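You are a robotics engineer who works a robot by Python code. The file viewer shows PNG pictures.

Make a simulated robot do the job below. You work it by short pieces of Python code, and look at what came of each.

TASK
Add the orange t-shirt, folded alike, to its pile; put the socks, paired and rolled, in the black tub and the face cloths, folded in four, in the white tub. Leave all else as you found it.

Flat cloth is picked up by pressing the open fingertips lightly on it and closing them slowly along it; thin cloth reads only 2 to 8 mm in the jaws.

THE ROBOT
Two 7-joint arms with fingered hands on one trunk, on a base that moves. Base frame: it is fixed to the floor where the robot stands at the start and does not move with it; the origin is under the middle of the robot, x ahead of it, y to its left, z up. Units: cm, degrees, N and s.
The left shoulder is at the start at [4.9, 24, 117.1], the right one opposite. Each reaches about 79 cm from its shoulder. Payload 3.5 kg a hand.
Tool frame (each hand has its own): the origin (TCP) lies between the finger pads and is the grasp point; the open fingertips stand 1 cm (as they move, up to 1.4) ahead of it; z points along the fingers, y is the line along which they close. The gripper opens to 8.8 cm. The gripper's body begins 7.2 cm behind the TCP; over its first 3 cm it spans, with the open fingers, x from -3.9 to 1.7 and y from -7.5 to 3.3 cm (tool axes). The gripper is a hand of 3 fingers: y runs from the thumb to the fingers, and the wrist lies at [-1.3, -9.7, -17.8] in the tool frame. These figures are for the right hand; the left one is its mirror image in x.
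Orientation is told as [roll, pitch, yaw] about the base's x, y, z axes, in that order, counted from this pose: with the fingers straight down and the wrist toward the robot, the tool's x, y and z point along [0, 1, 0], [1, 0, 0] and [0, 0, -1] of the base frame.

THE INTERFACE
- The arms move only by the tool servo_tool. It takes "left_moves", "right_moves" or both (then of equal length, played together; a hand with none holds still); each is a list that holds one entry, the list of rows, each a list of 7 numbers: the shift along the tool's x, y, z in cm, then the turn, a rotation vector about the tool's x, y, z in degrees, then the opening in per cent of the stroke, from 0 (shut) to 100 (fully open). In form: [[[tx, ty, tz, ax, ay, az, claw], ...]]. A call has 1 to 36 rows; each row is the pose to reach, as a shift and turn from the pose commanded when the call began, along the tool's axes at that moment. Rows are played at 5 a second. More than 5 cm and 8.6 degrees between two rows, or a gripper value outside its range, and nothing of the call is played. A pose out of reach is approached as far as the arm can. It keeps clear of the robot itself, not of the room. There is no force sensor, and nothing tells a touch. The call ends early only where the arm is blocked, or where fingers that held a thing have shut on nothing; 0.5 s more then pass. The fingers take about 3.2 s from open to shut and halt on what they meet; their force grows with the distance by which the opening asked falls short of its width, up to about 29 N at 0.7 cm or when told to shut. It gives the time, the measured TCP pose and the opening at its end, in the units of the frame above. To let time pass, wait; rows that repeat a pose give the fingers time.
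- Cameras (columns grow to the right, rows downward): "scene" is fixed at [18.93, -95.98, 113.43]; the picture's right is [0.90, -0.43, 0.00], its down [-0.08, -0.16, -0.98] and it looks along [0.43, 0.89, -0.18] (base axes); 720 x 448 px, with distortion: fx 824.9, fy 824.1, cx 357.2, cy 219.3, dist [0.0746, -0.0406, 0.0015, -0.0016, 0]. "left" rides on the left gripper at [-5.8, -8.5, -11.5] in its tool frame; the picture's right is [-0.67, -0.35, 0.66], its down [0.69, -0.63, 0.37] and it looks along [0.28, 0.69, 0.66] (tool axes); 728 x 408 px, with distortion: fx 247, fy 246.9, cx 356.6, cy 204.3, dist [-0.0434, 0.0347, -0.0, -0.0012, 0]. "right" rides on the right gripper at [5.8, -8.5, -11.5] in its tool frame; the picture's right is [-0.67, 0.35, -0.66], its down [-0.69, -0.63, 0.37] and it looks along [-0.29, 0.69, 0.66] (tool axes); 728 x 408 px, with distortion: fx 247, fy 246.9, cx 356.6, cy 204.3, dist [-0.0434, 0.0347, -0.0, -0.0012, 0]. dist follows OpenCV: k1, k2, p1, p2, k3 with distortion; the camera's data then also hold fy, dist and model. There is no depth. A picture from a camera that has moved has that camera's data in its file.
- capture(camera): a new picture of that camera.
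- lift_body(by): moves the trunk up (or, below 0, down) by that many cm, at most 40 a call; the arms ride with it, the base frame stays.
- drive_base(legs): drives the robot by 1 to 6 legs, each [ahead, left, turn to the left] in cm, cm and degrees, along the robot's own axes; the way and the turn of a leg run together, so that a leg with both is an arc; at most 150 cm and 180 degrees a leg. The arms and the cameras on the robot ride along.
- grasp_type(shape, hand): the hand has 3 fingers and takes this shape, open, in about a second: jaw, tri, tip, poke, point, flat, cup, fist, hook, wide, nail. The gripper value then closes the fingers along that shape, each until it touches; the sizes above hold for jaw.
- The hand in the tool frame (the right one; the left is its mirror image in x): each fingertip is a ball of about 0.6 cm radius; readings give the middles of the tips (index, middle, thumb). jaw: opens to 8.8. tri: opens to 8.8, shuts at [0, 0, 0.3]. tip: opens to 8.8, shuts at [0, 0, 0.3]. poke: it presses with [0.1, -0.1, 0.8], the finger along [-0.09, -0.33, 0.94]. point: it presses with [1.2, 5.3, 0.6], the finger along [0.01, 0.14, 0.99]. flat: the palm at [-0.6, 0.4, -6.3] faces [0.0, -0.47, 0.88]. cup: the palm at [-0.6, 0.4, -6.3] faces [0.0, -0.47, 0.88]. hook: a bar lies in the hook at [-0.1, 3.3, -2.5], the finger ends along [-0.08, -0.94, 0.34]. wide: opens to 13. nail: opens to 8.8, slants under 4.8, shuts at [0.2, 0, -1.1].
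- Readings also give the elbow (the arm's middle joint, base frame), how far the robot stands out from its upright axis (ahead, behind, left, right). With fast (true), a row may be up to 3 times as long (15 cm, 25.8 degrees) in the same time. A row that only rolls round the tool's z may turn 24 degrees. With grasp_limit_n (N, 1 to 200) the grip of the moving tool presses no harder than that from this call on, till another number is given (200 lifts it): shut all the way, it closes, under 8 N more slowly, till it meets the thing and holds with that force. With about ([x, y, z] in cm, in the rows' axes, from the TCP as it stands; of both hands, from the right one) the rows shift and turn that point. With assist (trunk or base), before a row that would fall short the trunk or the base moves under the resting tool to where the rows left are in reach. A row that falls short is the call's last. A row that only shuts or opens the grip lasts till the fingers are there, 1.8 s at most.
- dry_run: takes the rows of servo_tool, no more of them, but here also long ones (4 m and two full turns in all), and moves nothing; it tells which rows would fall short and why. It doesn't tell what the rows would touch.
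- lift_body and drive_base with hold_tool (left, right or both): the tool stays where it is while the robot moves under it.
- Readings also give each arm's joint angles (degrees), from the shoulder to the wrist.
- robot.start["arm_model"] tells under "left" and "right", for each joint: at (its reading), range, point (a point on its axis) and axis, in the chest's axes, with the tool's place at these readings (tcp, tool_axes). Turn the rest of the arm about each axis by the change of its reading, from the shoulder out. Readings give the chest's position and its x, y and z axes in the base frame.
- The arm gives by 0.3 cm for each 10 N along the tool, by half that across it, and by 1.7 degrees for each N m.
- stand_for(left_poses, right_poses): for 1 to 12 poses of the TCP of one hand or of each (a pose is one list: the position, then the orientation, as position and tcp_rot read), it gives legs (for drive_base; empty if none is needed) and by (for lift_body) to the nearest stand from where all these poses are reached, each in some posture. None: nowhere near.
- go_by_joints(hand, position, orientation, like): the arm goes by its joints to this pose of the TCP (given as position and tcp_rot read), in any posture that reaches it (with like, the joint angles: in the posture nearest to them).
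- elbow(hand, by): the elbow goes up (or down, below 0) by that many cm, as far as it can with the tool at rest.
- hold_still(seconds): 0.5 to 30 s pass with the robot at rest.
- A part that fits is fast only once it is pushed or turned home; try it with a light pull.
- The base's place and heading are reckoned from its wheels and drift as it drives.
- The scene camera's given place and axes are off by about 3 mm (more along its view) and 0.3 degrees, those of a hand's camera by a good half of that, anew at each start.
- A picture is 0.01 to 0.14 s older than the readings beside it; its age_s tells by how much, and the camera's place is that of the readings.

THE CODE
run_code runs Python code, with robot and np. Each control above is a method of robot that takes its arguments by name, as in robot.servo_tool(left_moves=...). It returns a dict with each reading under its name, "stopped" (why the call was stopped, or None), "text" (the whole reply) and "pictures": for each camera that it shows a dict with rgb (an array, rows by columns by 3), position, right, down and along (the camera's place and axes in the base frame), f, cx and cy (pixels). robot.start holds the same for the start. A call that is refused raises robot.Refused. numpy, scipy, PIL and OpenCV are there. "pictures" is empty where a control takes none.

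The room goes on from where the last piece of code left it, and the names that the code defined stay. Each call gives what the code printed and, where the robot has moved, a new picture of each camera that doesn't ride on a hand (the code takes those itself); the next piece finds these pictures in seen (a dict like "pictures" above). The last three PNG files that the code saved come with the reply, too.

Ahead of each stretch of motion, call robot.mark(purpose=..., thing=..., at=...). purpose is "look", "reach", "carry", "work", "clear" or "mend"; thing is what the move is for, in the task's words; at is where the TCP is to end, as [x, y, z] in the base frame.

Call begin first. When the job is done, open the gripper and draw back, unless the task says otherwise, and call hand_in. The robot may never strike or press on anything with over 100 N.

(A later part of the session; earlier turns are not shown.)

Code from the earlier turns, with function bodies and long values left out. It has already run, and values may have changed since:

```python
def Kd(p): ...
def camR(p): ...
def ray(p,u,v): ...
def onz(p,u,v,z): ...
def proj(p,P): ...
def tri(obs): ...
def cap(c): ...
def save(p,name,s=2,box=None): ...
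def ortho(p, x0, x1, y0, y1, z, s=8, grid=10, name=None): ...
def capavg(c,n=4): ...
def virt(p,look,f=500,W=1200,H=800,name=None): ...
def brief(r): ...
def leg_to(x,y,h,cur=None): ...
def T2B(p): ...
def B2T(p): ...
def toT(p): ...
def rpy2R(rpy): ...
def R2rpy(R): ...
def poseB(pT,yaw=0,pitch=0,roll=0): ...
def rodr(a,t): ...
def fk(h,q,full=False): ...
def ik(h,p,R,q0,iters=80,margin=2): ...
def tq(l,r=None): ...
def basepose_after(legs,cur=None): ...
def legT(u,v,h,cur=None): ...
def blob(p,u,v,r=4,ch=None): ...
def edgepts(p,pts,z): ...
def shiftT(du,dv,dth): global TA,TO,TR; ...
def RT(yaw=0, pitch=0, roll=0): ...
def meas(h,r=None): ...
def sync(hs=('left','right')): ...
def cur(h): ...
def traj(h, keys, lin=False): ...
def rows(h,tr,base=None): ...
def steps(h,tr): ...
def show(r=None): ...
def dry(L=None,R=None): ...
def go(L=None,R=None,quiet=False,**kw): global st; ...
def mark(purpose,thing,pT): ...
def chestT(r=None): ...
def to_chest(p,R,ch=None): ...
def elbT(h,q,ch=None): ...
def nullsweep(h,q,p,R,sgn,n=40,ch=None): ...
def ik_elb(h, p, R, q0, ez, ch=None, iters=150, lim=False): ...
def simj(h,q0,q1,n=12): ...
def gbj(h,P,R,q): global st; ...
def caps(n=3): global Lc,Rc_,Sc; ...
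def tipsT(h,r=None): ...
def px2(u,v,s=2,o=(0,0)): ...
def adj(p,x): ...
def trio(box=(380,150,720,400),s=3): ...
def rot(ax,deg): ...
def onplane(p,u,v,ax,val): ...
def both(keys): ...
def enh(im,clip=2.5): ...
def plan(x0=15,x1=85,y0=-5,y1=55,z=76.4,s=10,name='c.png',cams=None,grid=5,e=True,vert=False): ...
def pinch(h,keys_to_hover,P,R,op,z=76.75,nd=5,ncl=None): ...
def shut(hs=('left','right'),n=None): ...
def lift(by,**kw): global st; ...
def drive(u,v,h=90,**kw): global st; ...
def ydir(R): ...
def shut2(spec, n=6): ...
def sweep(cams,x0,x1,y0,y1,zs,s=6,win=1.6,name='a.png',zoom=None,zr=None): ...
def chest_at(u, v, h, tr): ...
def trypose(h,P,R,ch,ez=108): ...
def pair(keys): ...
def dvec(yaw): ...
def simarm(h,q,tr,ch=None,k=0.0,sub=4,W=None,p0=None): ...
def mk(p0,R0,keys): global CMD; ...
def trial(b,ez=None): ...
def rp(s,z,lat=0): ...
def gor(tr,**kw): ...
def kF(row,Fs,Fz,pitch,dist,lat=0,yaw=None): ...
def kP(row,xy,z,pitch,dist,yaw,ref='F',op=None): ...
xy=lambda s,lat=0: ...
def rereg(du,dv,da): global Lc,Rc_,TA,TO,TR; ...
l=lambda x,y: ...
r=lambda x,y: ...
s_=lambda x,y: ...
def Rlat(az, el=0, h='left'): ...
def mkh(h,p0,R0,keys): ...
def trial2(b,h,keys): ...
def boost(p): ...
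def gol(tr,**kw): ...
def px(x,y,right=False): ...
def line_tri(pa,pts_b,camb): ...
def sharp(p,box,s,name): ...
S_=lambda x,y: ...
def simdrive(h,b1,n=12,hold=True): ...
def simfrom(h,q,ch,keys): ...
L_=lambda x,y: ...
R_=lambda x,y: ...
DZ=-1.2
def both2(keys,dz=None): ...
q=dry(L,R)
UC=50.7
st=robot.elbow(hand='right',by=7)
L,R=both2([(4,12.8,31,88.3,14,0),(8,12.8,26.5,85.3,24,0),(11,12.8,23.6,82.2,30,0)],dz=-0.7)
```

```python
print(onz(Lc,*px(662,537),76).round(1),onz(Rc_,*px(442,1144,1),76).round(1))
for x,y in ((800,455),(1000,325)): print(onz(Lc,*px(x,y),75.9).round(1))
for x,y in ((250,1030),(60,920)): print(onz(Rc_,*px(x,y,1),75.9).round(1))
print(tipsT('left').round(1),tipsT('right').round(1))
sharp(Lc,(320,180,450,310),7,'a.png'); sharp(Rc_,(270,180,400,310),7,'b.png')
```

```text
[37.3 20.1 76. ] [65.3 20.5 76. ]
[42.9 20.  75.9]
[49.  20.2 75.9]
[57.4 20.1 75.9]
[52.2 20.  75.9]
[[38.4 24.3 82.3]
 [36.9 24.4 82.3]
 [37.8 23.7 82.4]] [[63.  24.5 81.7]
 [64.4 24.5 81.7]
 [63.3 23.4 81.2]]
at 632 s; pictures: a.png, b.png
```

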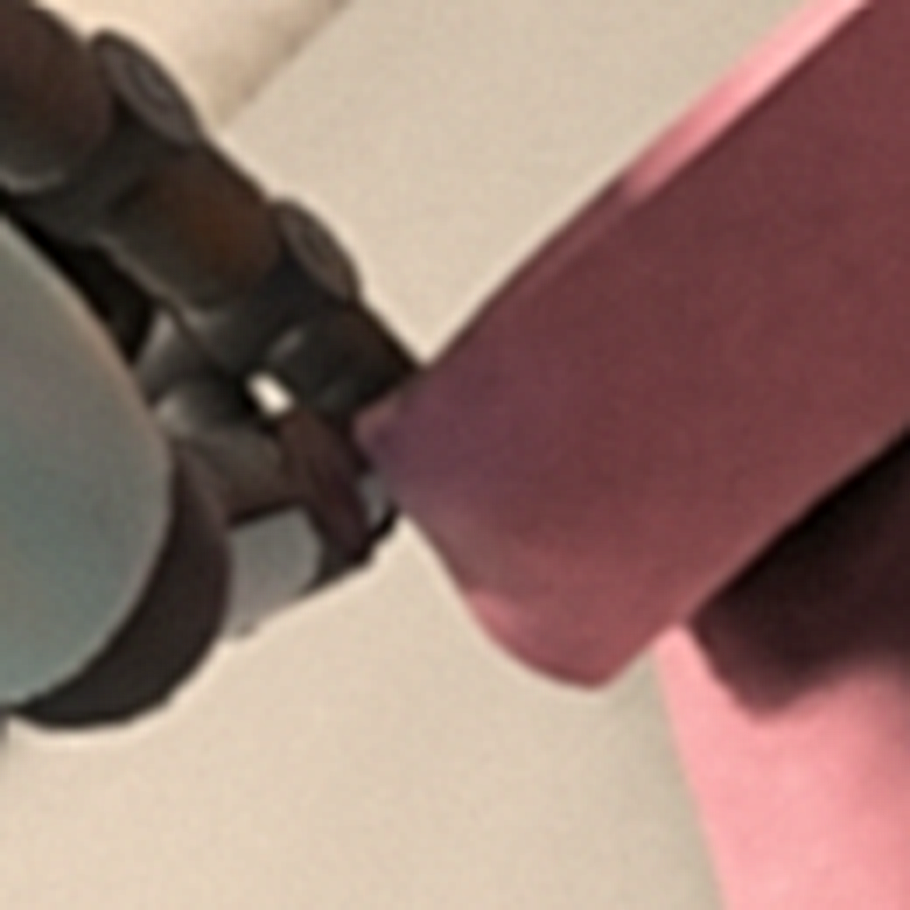

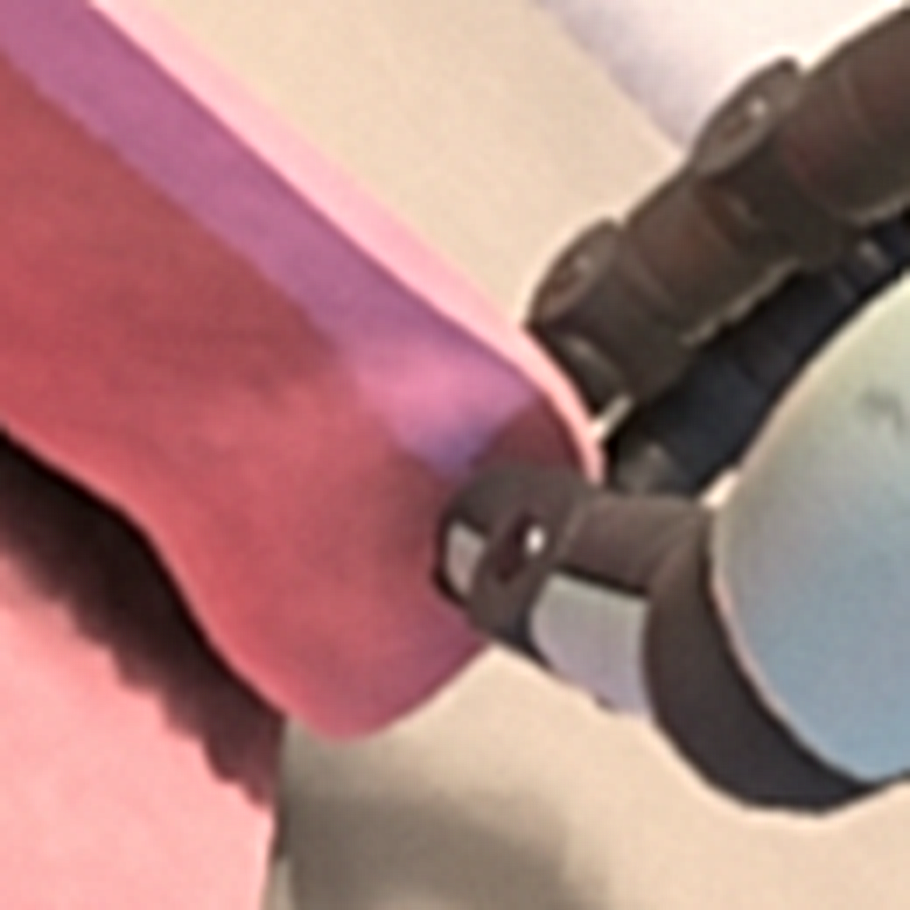

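```python
L=traj('left',[(5,[37.6,20.6,78.3],RT(0,27),0)])
R=traj('right',[(5,[63.3,21.7,78.4],RT(0,27),0)])
go(L,R,quiet=True)
L=traj('left',[(4,[37.3,20.1,78.6],RT(0,25),28),(7,[36.2,18.3,80.5],RT(0,20),40)])
R=traj('right',[(4,[63.5,21.0,78.7],RT(0,25),28),(7,[64.5,18.6,80.7],RT(0,20),40)])
mark('clear','face cloths',[64.5,18.6,80.7])
go(L,R)
caps(6); trio()
```

```text
left T [36.22 18.39 80.54] err [0.02 0.09 0.04] rot err 0.3 w 3.44 elb [ 8. -7. 88.] q [34, 46, -47, 134, 27, -104, 102]
right T [64.5  18.63 80.72] err [-0.    0.03  0.02] rot err 0.4 w 3.25 elb [94. -1. 95.] q [53, 54, -66, 134, 33, -106, 120]
t 635.1 base [ 50.5 -28.7] 89.7 chest [ 50.6 -24.7 109. ] bow 12.4 [-17.0, 28.4]
at 635 s; pictures: scene, a.png, b.png
```

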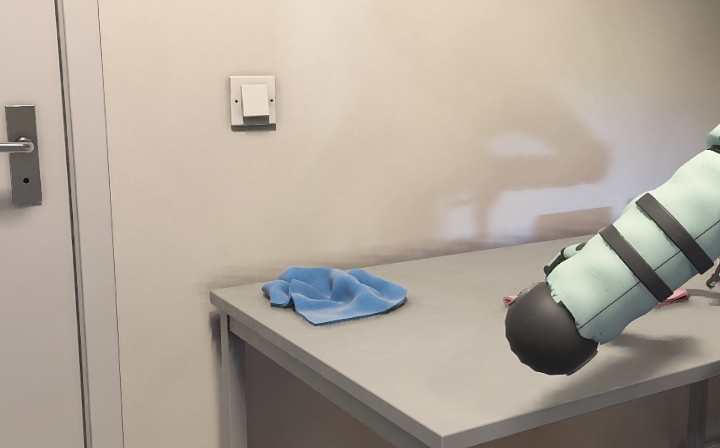

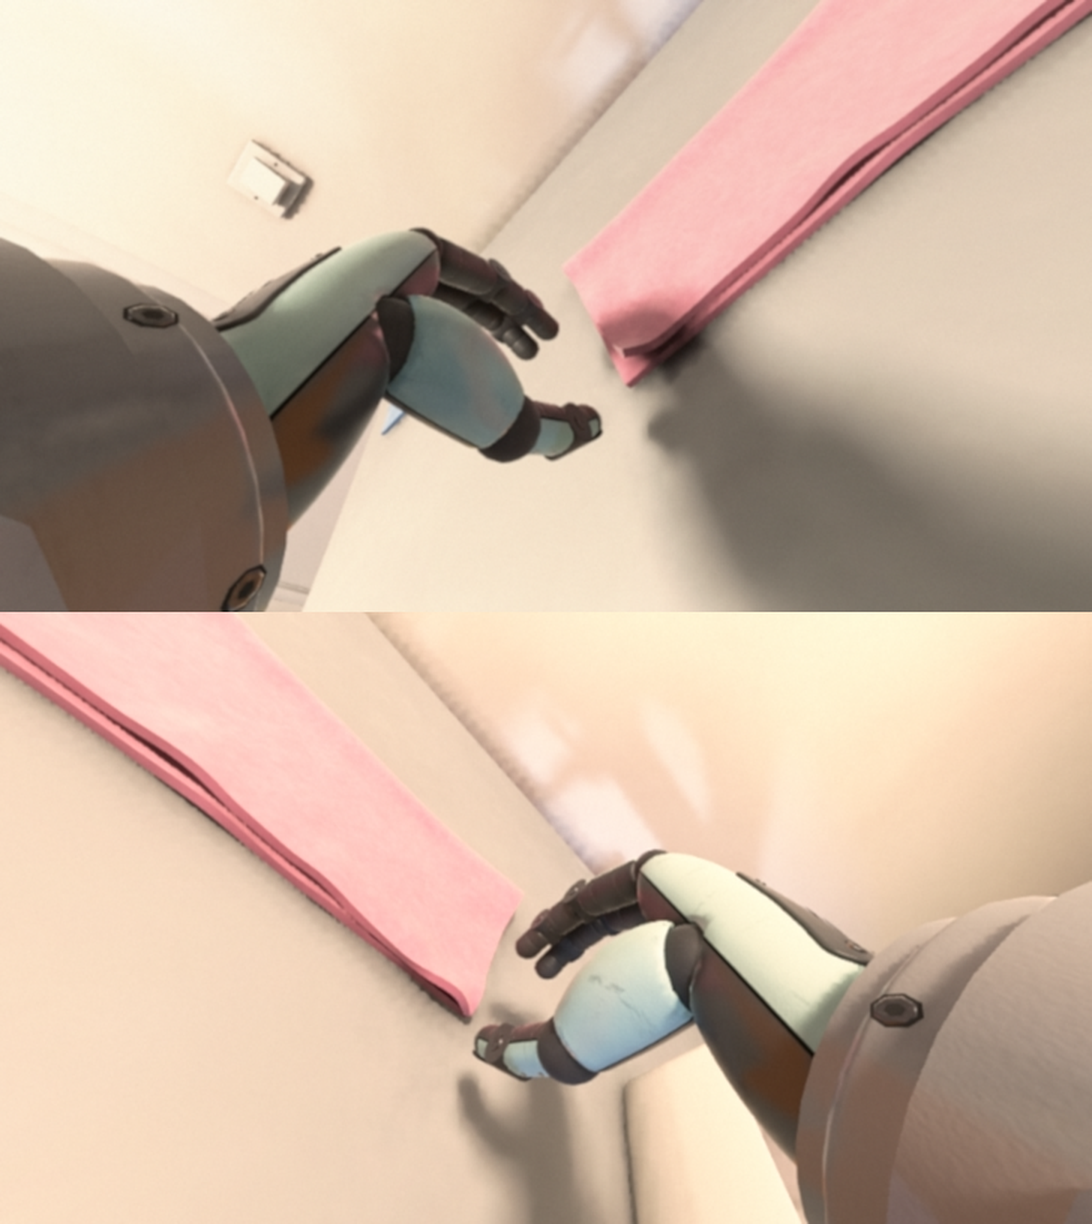

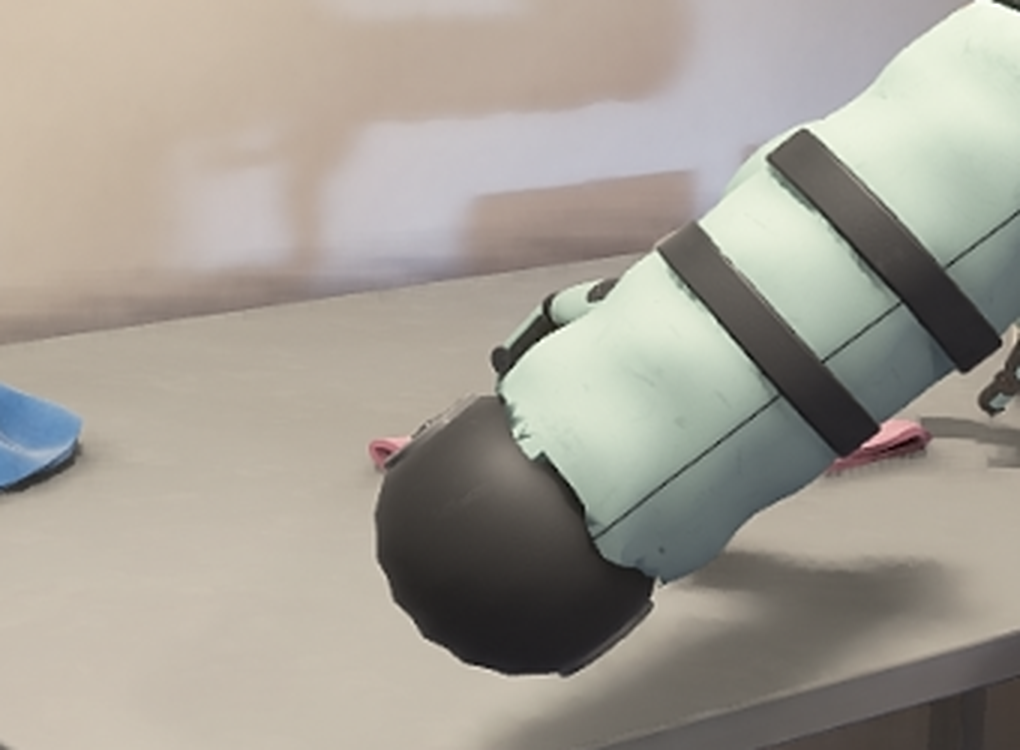

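```python
print('nl',onz(Lc,*px(630,386),75.9).round(1),'fl',onz(Lc,*px(566,270),77.5).round(1))
print('nr',onz(Rc_,*px(468,1020,1),75.9).round(1),'fr',onz(Rc_,*px(521,895,1),77.5).round(1))
V=26.8
keys=[(5,[66,22,88],RT(20,15),45),(14,[65,V,85],RT(87,15),45),(18,[63.7,V,77.2],RT(89,8),45),(24,[63.7,V,77.2],RT(89,10),0),
(30,[59,V,85],RT(89,3),0),(36,[46,V,86],RT(89,-18),0),(42,[39.3,V,79.5],RT(89,-26),0),(46,[35.5,V,81],RT(89,-18),35),(56,[47,V-4,86],RT(40,0),40)]
for b in ((50.5,-28.7,89.7,-8),(50.5,-24.5,89.7,-8),(48,-25.5,89.7,-8)): trial2(b,'right',keys)
```

```text
nl [37.4 20.  75.9] fl [37.5 32.1 77.5]
nr [65.5 20.6 75.9] fr [65.1 33.5 77.5]
right (50.5, -28.7, 89.7, -8) [64. 18. 81.] (np.float64(2.7), np.float64(7.4))
   5 [67, 72, -62, 131, 50, -69, 88] elb [ 98.  -2. 106.] wr [ 72.   9. 103.] err 0.0
   14 [74, 61, -66, 83, 148, -62, -53] elb [ 94.   3. 104.] wr [ 79.  27. 100.] err 0.0
   18 [73, 53, -71, 76, 140, -60, -55] elb [ 91.   5. 102.] wr [76. 28. 93.] err 0.0
   24 [72, 53, -70, 76, 142, -60, -57] elb [ 91.   5. 101.] wr [76. 28. 93.] err 0.0
   30 [87, 52, -77, 83, 136, -61, -37] elb [ 89.   7. 107.] wr [ 70.  28. 102.] err 0.0
   36 [105, 24, -90, 63, 132, -72, -14] elb [ 72.  11. 111.] wr [ 50.  28. 106.] err 0.0
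   42 [102, -7, -91, 20, 135, -83, -22] elb [ 58.   6. 105.] wr [ 40.  28. 100.] err 0.0
   46 [103, -10, -87, 15, 137, -79, -27] elb [ 57.   5. 105.] wr [ 39.  28. 101.] err 0.2
   56 [128, 32, -123, 103, 66, -28, 92] elb [ 74.   8. 123.] wr [ 54.  16. 104.] err 0.0
right (50.5, -24.5, 89.7, -8) [64. 22. 81.] (np.float64(4.1), np.float64(7.4))
   5 [63, 75, -61, 140, 49, -75, 94] elb [ 99.   1. 105.] wr [ 72.   9. 103.] err 0.0
   14 [74, 68, -70, 96, 147, -53, -54] elb [ 96.   5. 106.] wr [ 79.  27. 100.] err 0.0
   18 [73, 59, -77, 90, 137, -50, -54] elb [ 93.   7. 103.] wr [76. 28. 93.] err 0.0
   24 [72, 59, -75, 89, 139, -51, -56] elb [ 94.   7. 103.] wr [76. 28. 93.] err 0.0
   30 [89, 58, -82, 96, 133, -52, -34] elb [ 91.  10. 109.] wr [ 70.  28. 102.] err 0.0
   36 [109, 29, -95, 78, 129, -64, -7] elb [ 74.  15. 114.] wr [ 50.  28. 106.] err 0.0
   42 [106, 6, -98, 51, 131, -71, -8] elb [ 63.  13. 109.] wr [ 40.  28. 100.] err 0.0
   46 [105, 4, -94, 49, 131, -67, -11] elb [ 63.  13. 108.] wr [ 39.  28. 101.] err 0.0
   56 [127, 35, -119, 112, 60, -37, 103] elb [ 75.  13. 123.] wr [ 54.  16. 104.] err 0.0
right (48, -25.5, 89.7, -8) [62. 21. 81.] (np.float64(3.7), np.float64(7.4))
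   5 [63, 80, -61, 138, 47, -66, 90] elb [ 98.  -2. 107.] wr [ 72.   9. 103.] err 0.0
   14 [73, 69, -69, 92, 151, -58, -57] elb [ 94.   4. 106.] wr [ 79.  27. 100.] err 0.0
   18 [72, 60, -75, 86, 141, -54, -58] elb [ 92.   6. 103.] wr [76. 28. 93.] err 0.0
   24 [71, 60, -74, 86, 144, -55, -60] elb [ 92.   6. 103.] wr [76. 28. 93.] err 0.0
   30 [87, 60, -81, 93, 136, -55, -38] elb [ 90.   8. 109.] wr [ 70.  28. 102.] err 0.0
   36 [108, 32, -94, 79, 130, -65, -9] elb [ 74.  14. 114.] wr [ 50.  28. 106.] err 0.0
   42 [105, 10, -98, 54, 130, -71, -9] elb [ 63.  13. 109.] wr [ 40.  28. 100.] err 0.0
   46 [105, 9, -94, 53, 130, -66, -12] elb [ 63.  13. 109.] wr [ 39.  28. 101.] err 0.0
   56 [123, 40, -117, 113, 61, -38, 96] elb [ 76.  12. 122.] wr [ 54.  16. 104.] err 0.0
at 635 s; pictures: none, as the robot has not moved
```

```python
R=traj('right',[(4,[65.5,19.5,86],RT(18,15),45),(14,[66.6,23.3,84.5],RT(87,15),45)])
L=traj('left',[(4,[34,17.5,86],RT(0,12),45),(14,[22,18,97],RT(-8,-5),45)])
q=dry(L,R)
if 'every row is in reach' in q['text']:
    mark('reach','face cloths',[63.7,26.8,77.2])
    if go(L,R):
        drive(49,-25.2,89.7); show()
        caps(6); trio((480,220,720,380),4)
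```

```text
left (np.float64(1.9), np.float64(2.0)) 14
right (np.float64(1.8), np.float64(6.9)) 14
every row is in reach
left fingertips at the last pose, as now bent (base frame): [[86.9, -4.6, 96.5], [85.5, -4.3, 96.5], [86.0, -9.2, 97.0]]
right fingertips at the last pose, as now bent (base frame): [[128.1, -0.4, 84.7], [128.2, 1.0, 84.7], [132.8, 0.0, 83.6]]
left T [22.07 18.1  96.93] err [ 0.07  0.1  -0.07] rot err 0.4 w 3.89 elb [  1.  -6. 102.] q [43, 70, -4, 128, 110, -120, 82]
right T [66.56 23.33 84.54] err [-0.04  0.03  0.04] rot err 0.6 w 3.78 elb [ 97.   1. 106.] q [72, 69, -69, 94, 150, -56, -57]
t 638.9 base [ 50.5 -28.7] 89.7 chest [ 50.6 -24.6 108.9] bow 12.5 [-17.0, 28.4]
left T [20.54 21.76 96.92] err [0. 0. 0.] rot err 0.0 w 3.89 elb [ -1.  -3. 102.] q [43, 70, -4, 128, 110, -120, 82]
right T [65.05 26.98 84.53] err [0. 0. 0.] rot err 0.0 w 3.78 elb [ 95.   4. 106.] q [72, 69, -69, 94, 150, -56, -57]
t 640.4 base [ 49.1 -25. ] 89.7 chest [ 49.1 -20.9 108.9] bow 12.5 [-17.0, 28.5]
at 640 s; pictures: scene, a.png, b.png
```

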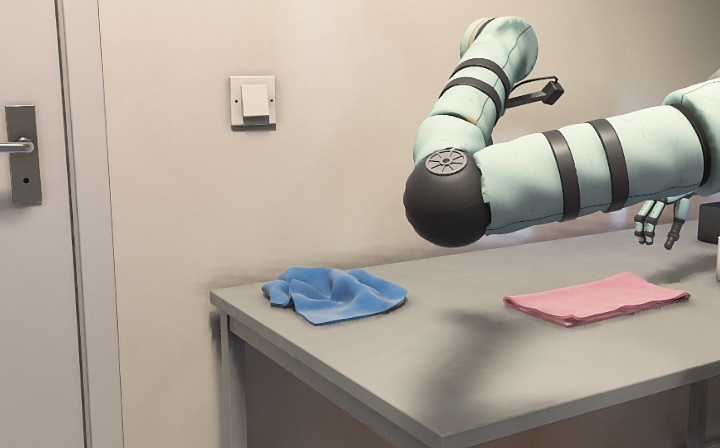

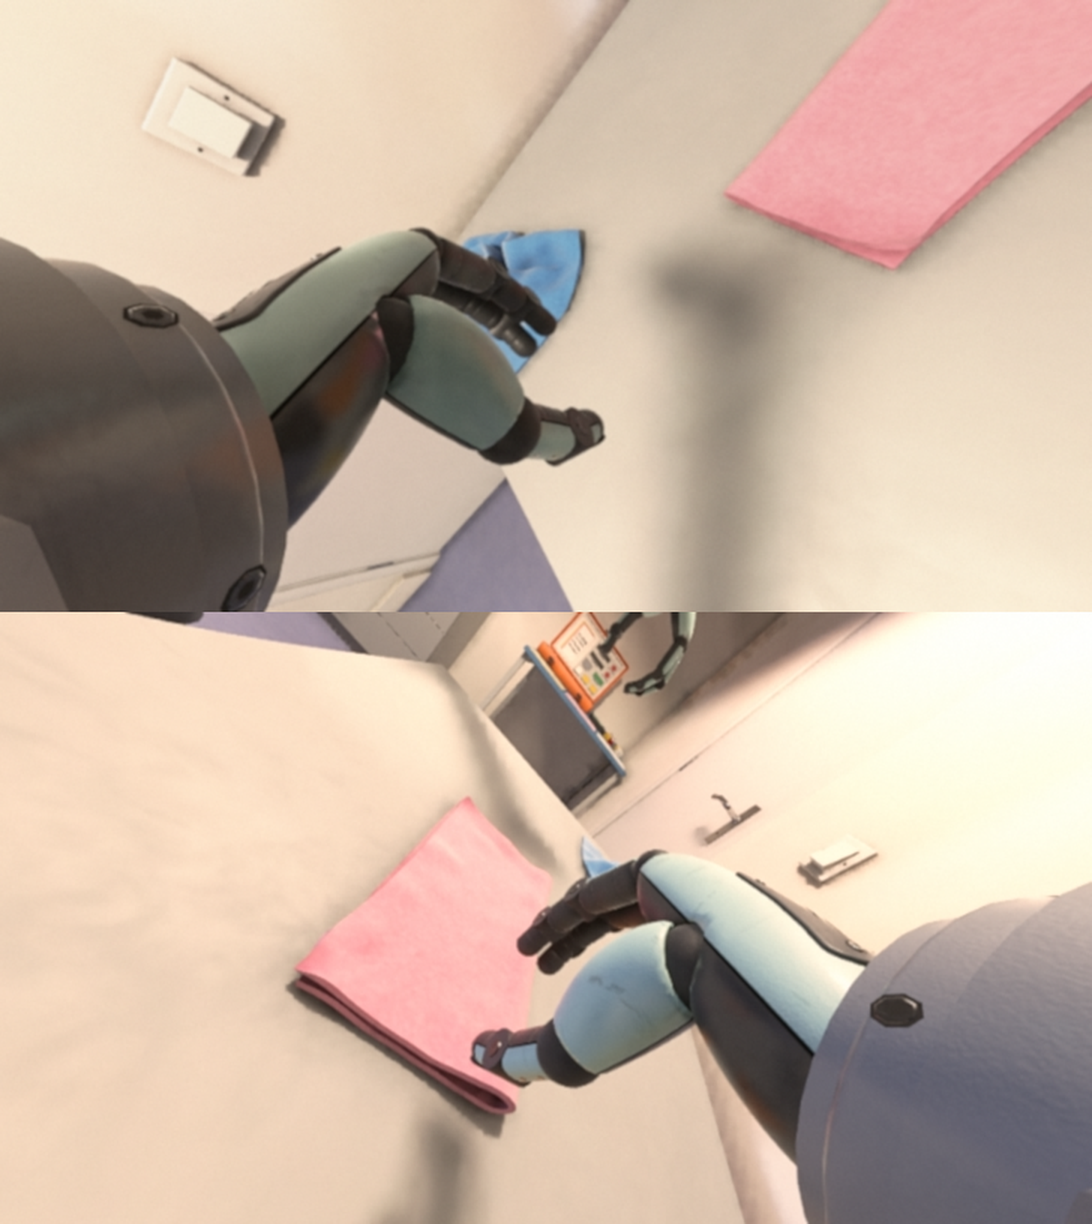

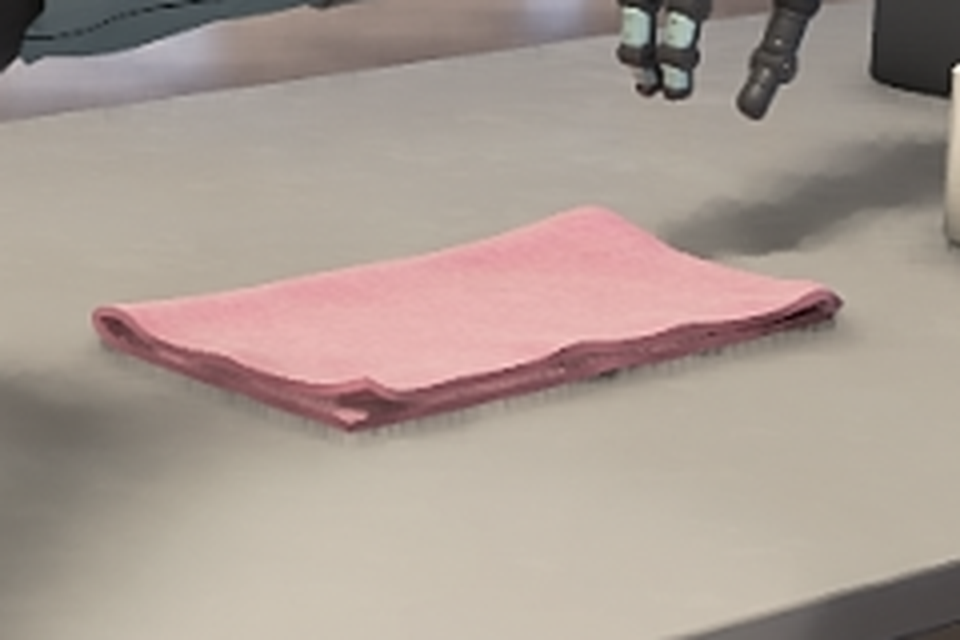

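```python
a=onz(Rc_,*px(297,987,1),75.9); b=onz(Rc_,*px(503,1115,1),76.3); print('right edge',a.round(1),b.round(1),onz(Rc_,*px(400,1058,1),75.9).round(1))
l0=onz(Lc,*px(893,268),76.0); l1=onz(Lc,*px(726,193),77); print('left edge',l0.round(1),l1.round(1))
e=(a+b)/2; V=e[1]; E=e[0]; print(E,V)
k1=kP(3,(E-3.2,V),3.6,9,5.2,90)
k2=kP(6,(E-3.2,V),1.3,6.6,5.2,90)
k3=kP(12,(E-2.7,V),1.15,9,2.7,90)
k4=kP(15,(E-2.6,V),1.2,10,2.3,90,op=0)
t=traj('right',[k1,k2,k3,k4,(16,None,None,0)],lin=True)
gor(t,grasp_limit_n=12)
print(tipsT('right').round(1))
caps(); trio((480,220,720,380),4)
```

```text
right edge [65.  20.7 75.9] [64.7 33.9 76.3] [65.  26.8 75.9]
left edge [37.7 19.7 76. ] [37.6 33.2 77. ]
64.81394891038147 27.335109270022862
steps (np.float64(1.8), np.float64(2.4)) lowest elbow [ 92.   7. 103.] max err 0.00 qend [ 71.  59. -74.  86. 142. -54. -59.]
left T [20.56 21.68 96.94] err [ 0.02 -0.08  0.02] rot err 0.0 w 3.89 elb [ -1.  -2. 101.] q [43, 70, -4, 128, 110, -120, 82]
right T [63.42 27.31 77.26] err [ 0.02 -0.03  0.11] rot err 0.2 w 1.18 elb [ 92.   7. 103.] q [71, 60, -73, 87, 142, -54, -59]
t 643.9 base [ 49.1 -25. ] 89.7 chest [ 49.1 -21.  108.9] bow 12.5 [-17.0, 28.5]
[[62.5 26.8 77.2]
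 [62.3 28.2 77.2]
 [64.  27.2 77.2]]
at 644 s; pictures: scene, a.png, b.png
```

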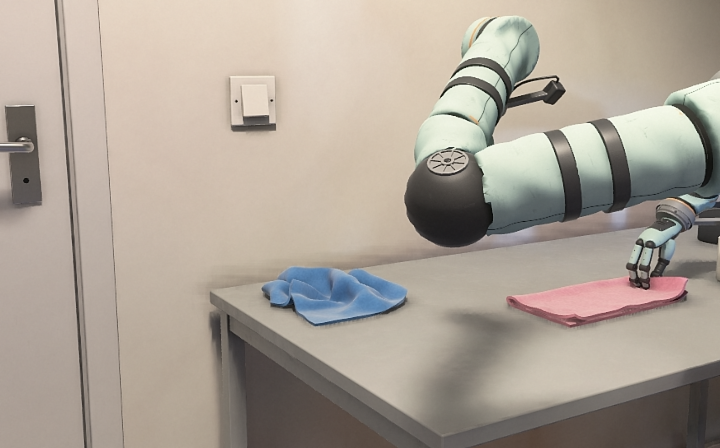

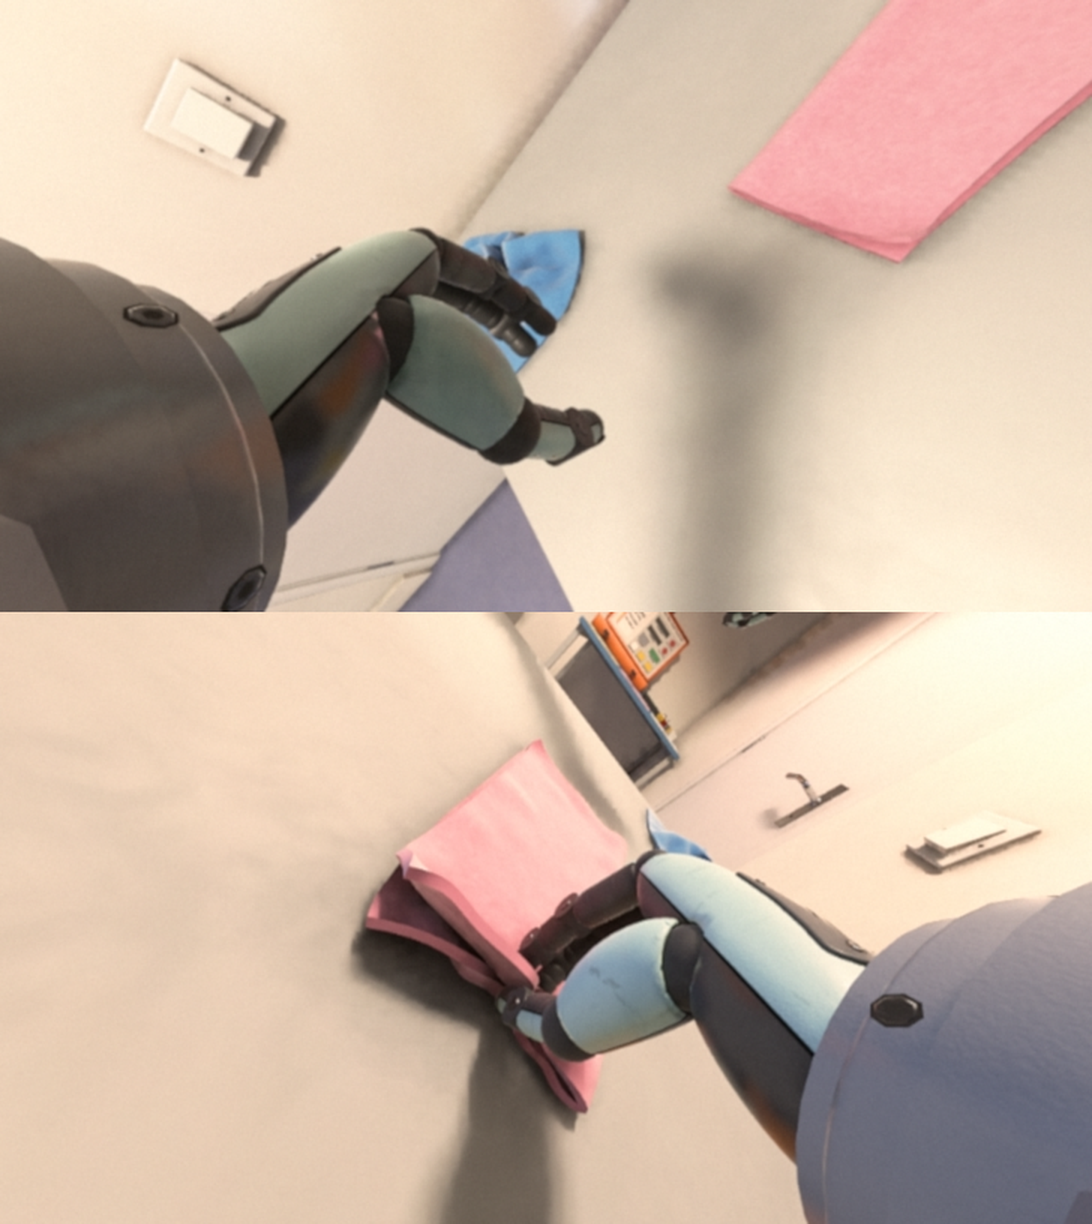

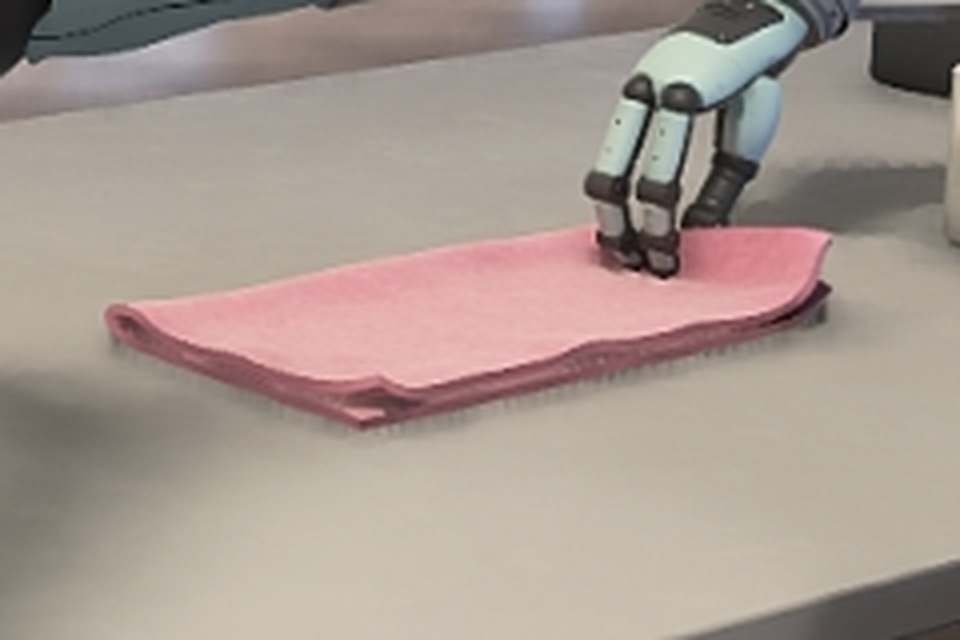

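```python
t=traj('right',[(3,[62.8,27.3,79.6],RT(90,10),0),(7,[59,27.2,84.3],RT(90,3),0),(11,[52,27.0,86.5],RT(90.5,-10),0),(15,[45.8,26.8,85.2],RT(91,-20),0),(19,[41.2,26.6,81.6],RT(91,-28),0)])
mark('work','face cloths',[39.6,26.5,79.4])
gor(t)
caps(); trio((480,200,720,360),4)
```

```text
steps (np.float64(2.0), np.float64(3.3)) lowest elbow [ 92.   7. 103.] max err 0.00 qend [108.  13. -98.  60. 131. -73.  -7.]
left T [20.54 21.69 96.93] err [-0.   -0.07  0.01] rot err 0.0 w 3.89 elb [ -1.  -2. 102.] q [43, 70, -4, 128, 110, -120, 82]
right T [41.14 26.49 81.6 ] err [-0.06 -0.11  0.  ] rot err 0.3 w 0.76 elb [ 65.  14. 111.] q [108, 14, -98, 62, 130, -73, -5]
t 648.3 base [ 49.1 -25. ] 89.7 chest [ 49. -21. 109.] bow 12.4 [-17.0, 28.5]
at 648 s; pictures: scene, a.png, b.png
```

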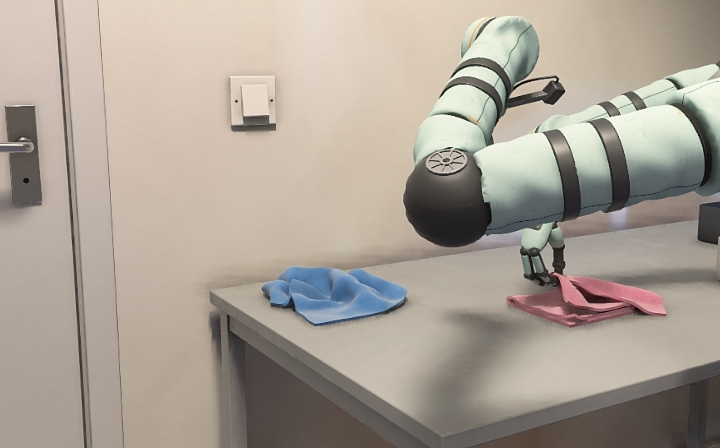

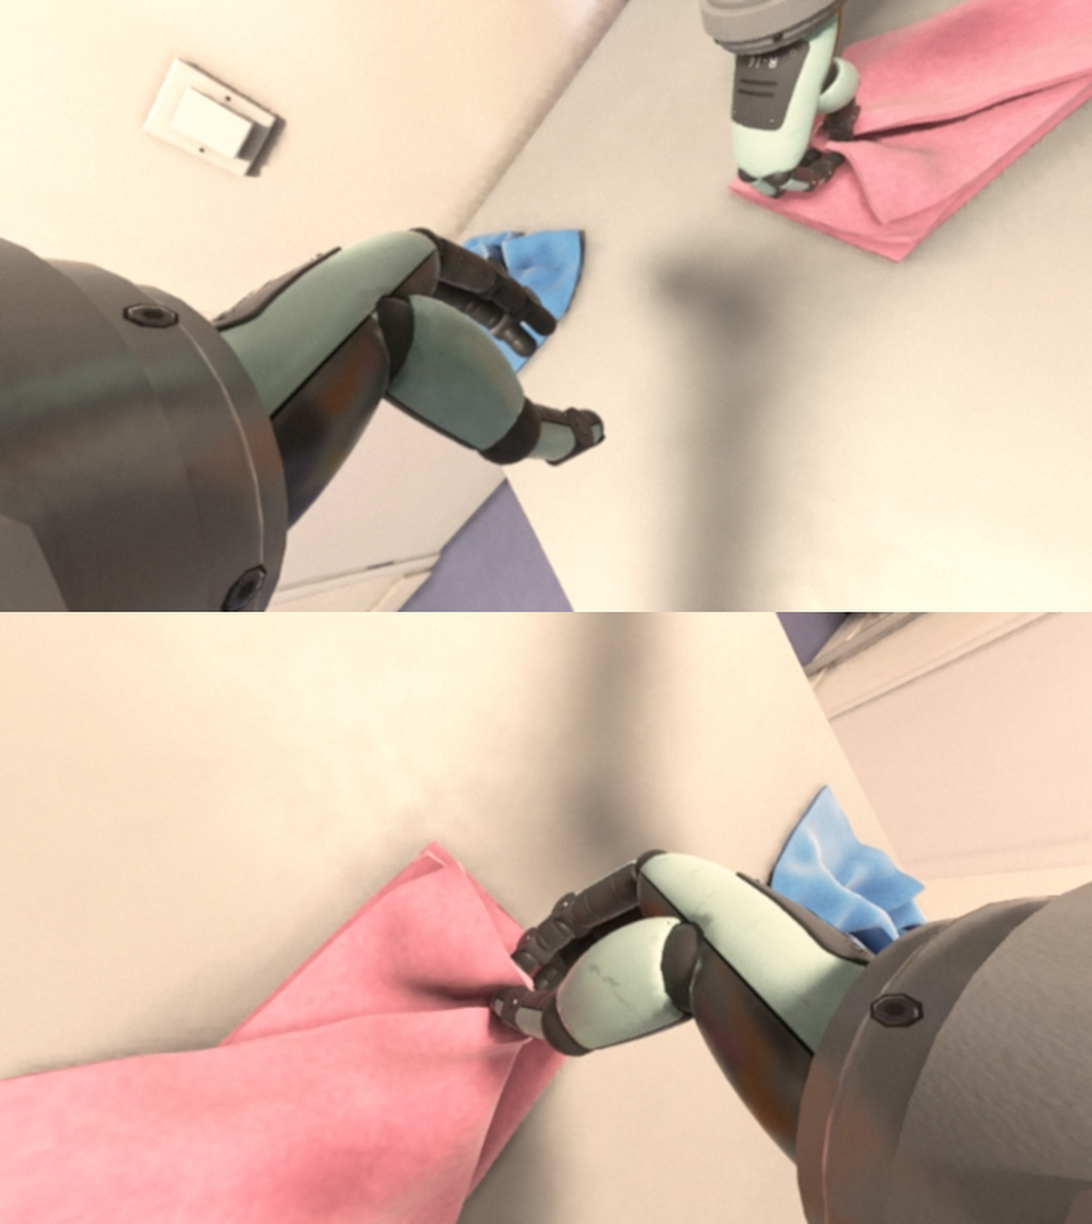

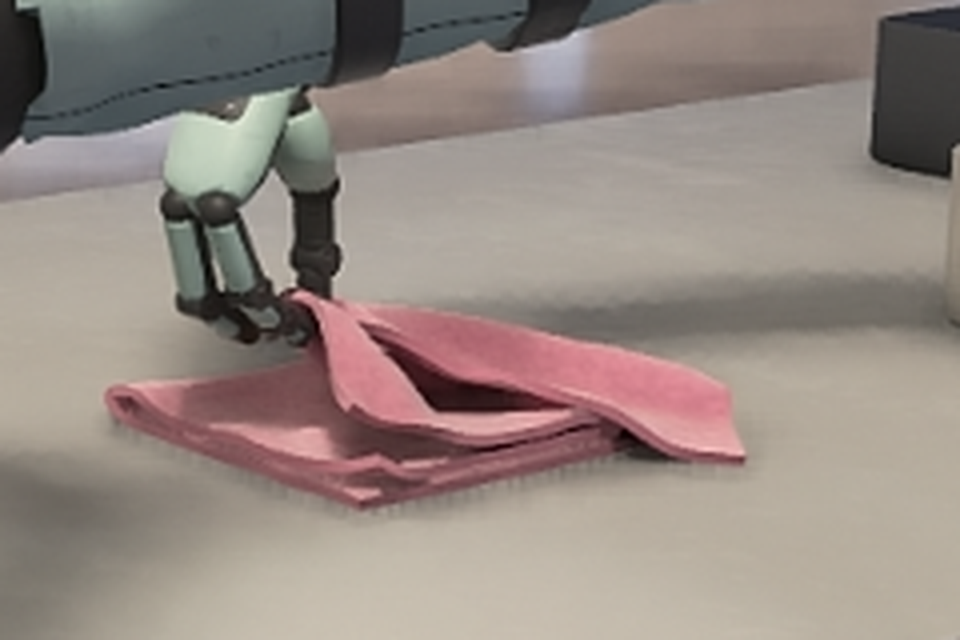

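```python
caps(8)
sharp(Sc,(495,255,680,340),6,'a.png'); save(Rc_,'b.png',2); plan(30,70,10,42,77.0,s=13)
print(onz(Sc,480+745/4,200+460/4,76).round(1), onz(Sc,480+725/4,200+385/4,77.5).round(1))
```

```text
[55.  16.4 76. ] [58.5 20.3 77.5]
at 648 s; pictures: a.png, b.png, c.png
```

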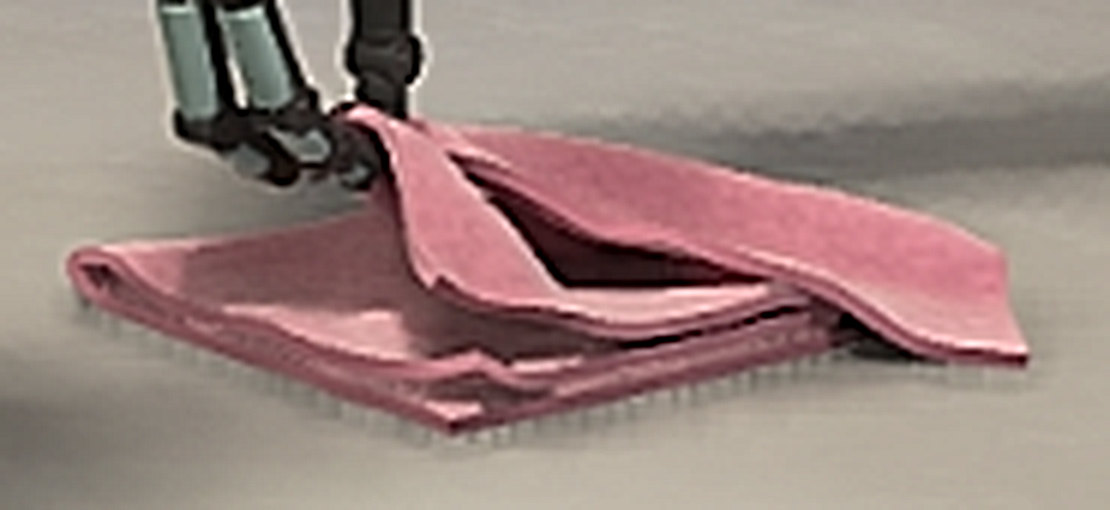

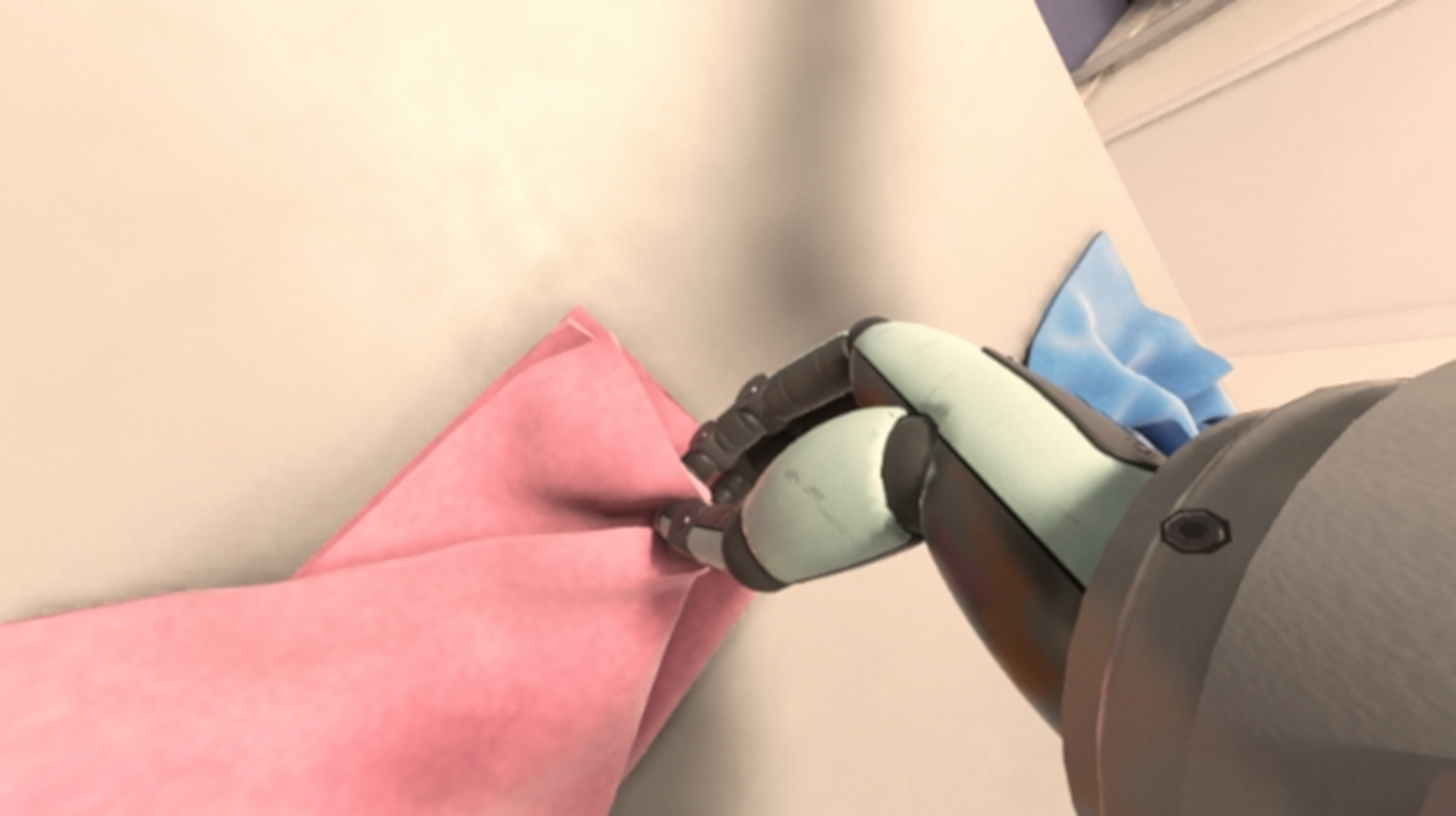

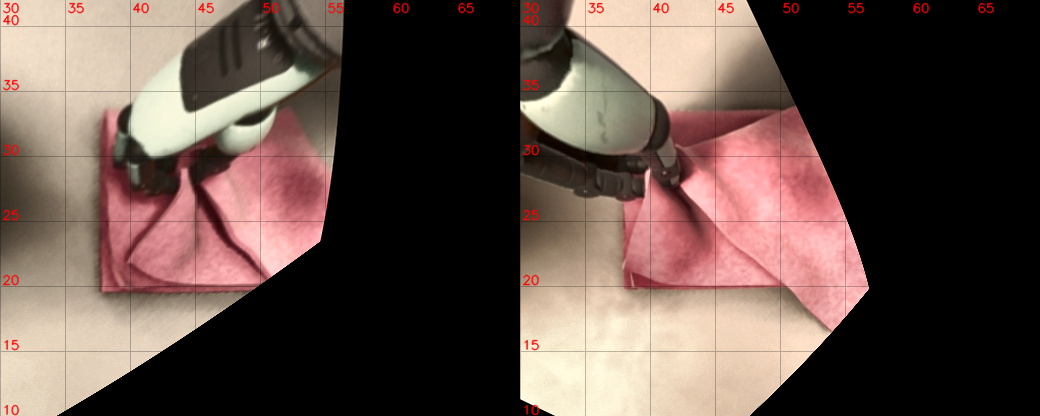

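```python
t=traj('right',[(3,[40.0,26.9,79.0],RT(91,-28),0),(6,[39.3,26.9,79.3],RT(91,-28),24),(10,[35.8,26.9,80.5],RT(91,-22),32),(13,[36.5,26,85.5],RT(88,-10),40)])
q=dry(None,t)
if 'every row is in reach' in q['text']:
    gor(t)
    mark('mend','face cloths',[55,17.5,76.9])
    t=traj('right',[(4,[42,22,88],RT(72,-3),42),(11,[56,15.5,84],RT(35,4),42)])
    gor(t)
    caps(8); sharp(Sc,(495,255,680,340),6,'a.png'); save(Rc_,'b.png',2); plan(30,70,10,42,77.0,s=13)
```

```text
right (np.float64(2.3), np.float64(4.1)) 13
every row is in reach
right fingertips at the last pose, as now bent (base frame): [[99.6, 1.0, 85.2], [99.5, 2.5, 85.2], [101.1, 1.4, 85.4]]
steps (np.float64(2.3), np.float64(4.1)) lowest elbow [ 61.  13. 108.] max err 0.00 qend [106.  19. -91.  69. 126. -58.  -8.]
left T [20.53 21.69 96.92] err [-0.01 -0.07  0.  ] rot err 0.1 w 3.89 elb [ -1.  -2. 102.] q [43, 70, -4, 128, 110, -120, 82]
right T [36.49 25.86 85.56] err [-0.01 -0.14  0.06] rot err 0.2 w 3.39 elb [ 68.  15. 112.] q [107, 19, -91, 70, 126, -58, -7]
t 651.4 base [ 49.1 -25. ] 89.7 chest [ 49.  -21.  108.9] bow 12.5 [-17.0, 28.5]
steps (np.float64(2.8), np.float64(5.4)) lowest elbow [ 70.  15. 113.] max err 0.00 qend [ 104.   59. -107.  139.   45.  -65.  111.]
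left T [20.53 21.72 96.9 ] err [-0.01 -0.04 -0.02] rot err 0.1 w 3.89 elb [ -1.  -2. 101.] q [43, 70, -4, 127, 110, -120, 82]
right T [55.96 15.47 84.03] err [-0.04 -0.03  0.03] rot err 0.3 w 3.64 elb [ 89.  10. 115.] q [103, 59, -105, 140, 46, -67, 111]
t 654.2 base [ 49.1 -25. ] 89.7 chest [ 49.1 -21.  108.9] bow 12.4 [-17.0, 28.5]
at 654 s; pictures: scene, a.png, b.png, c.png
```

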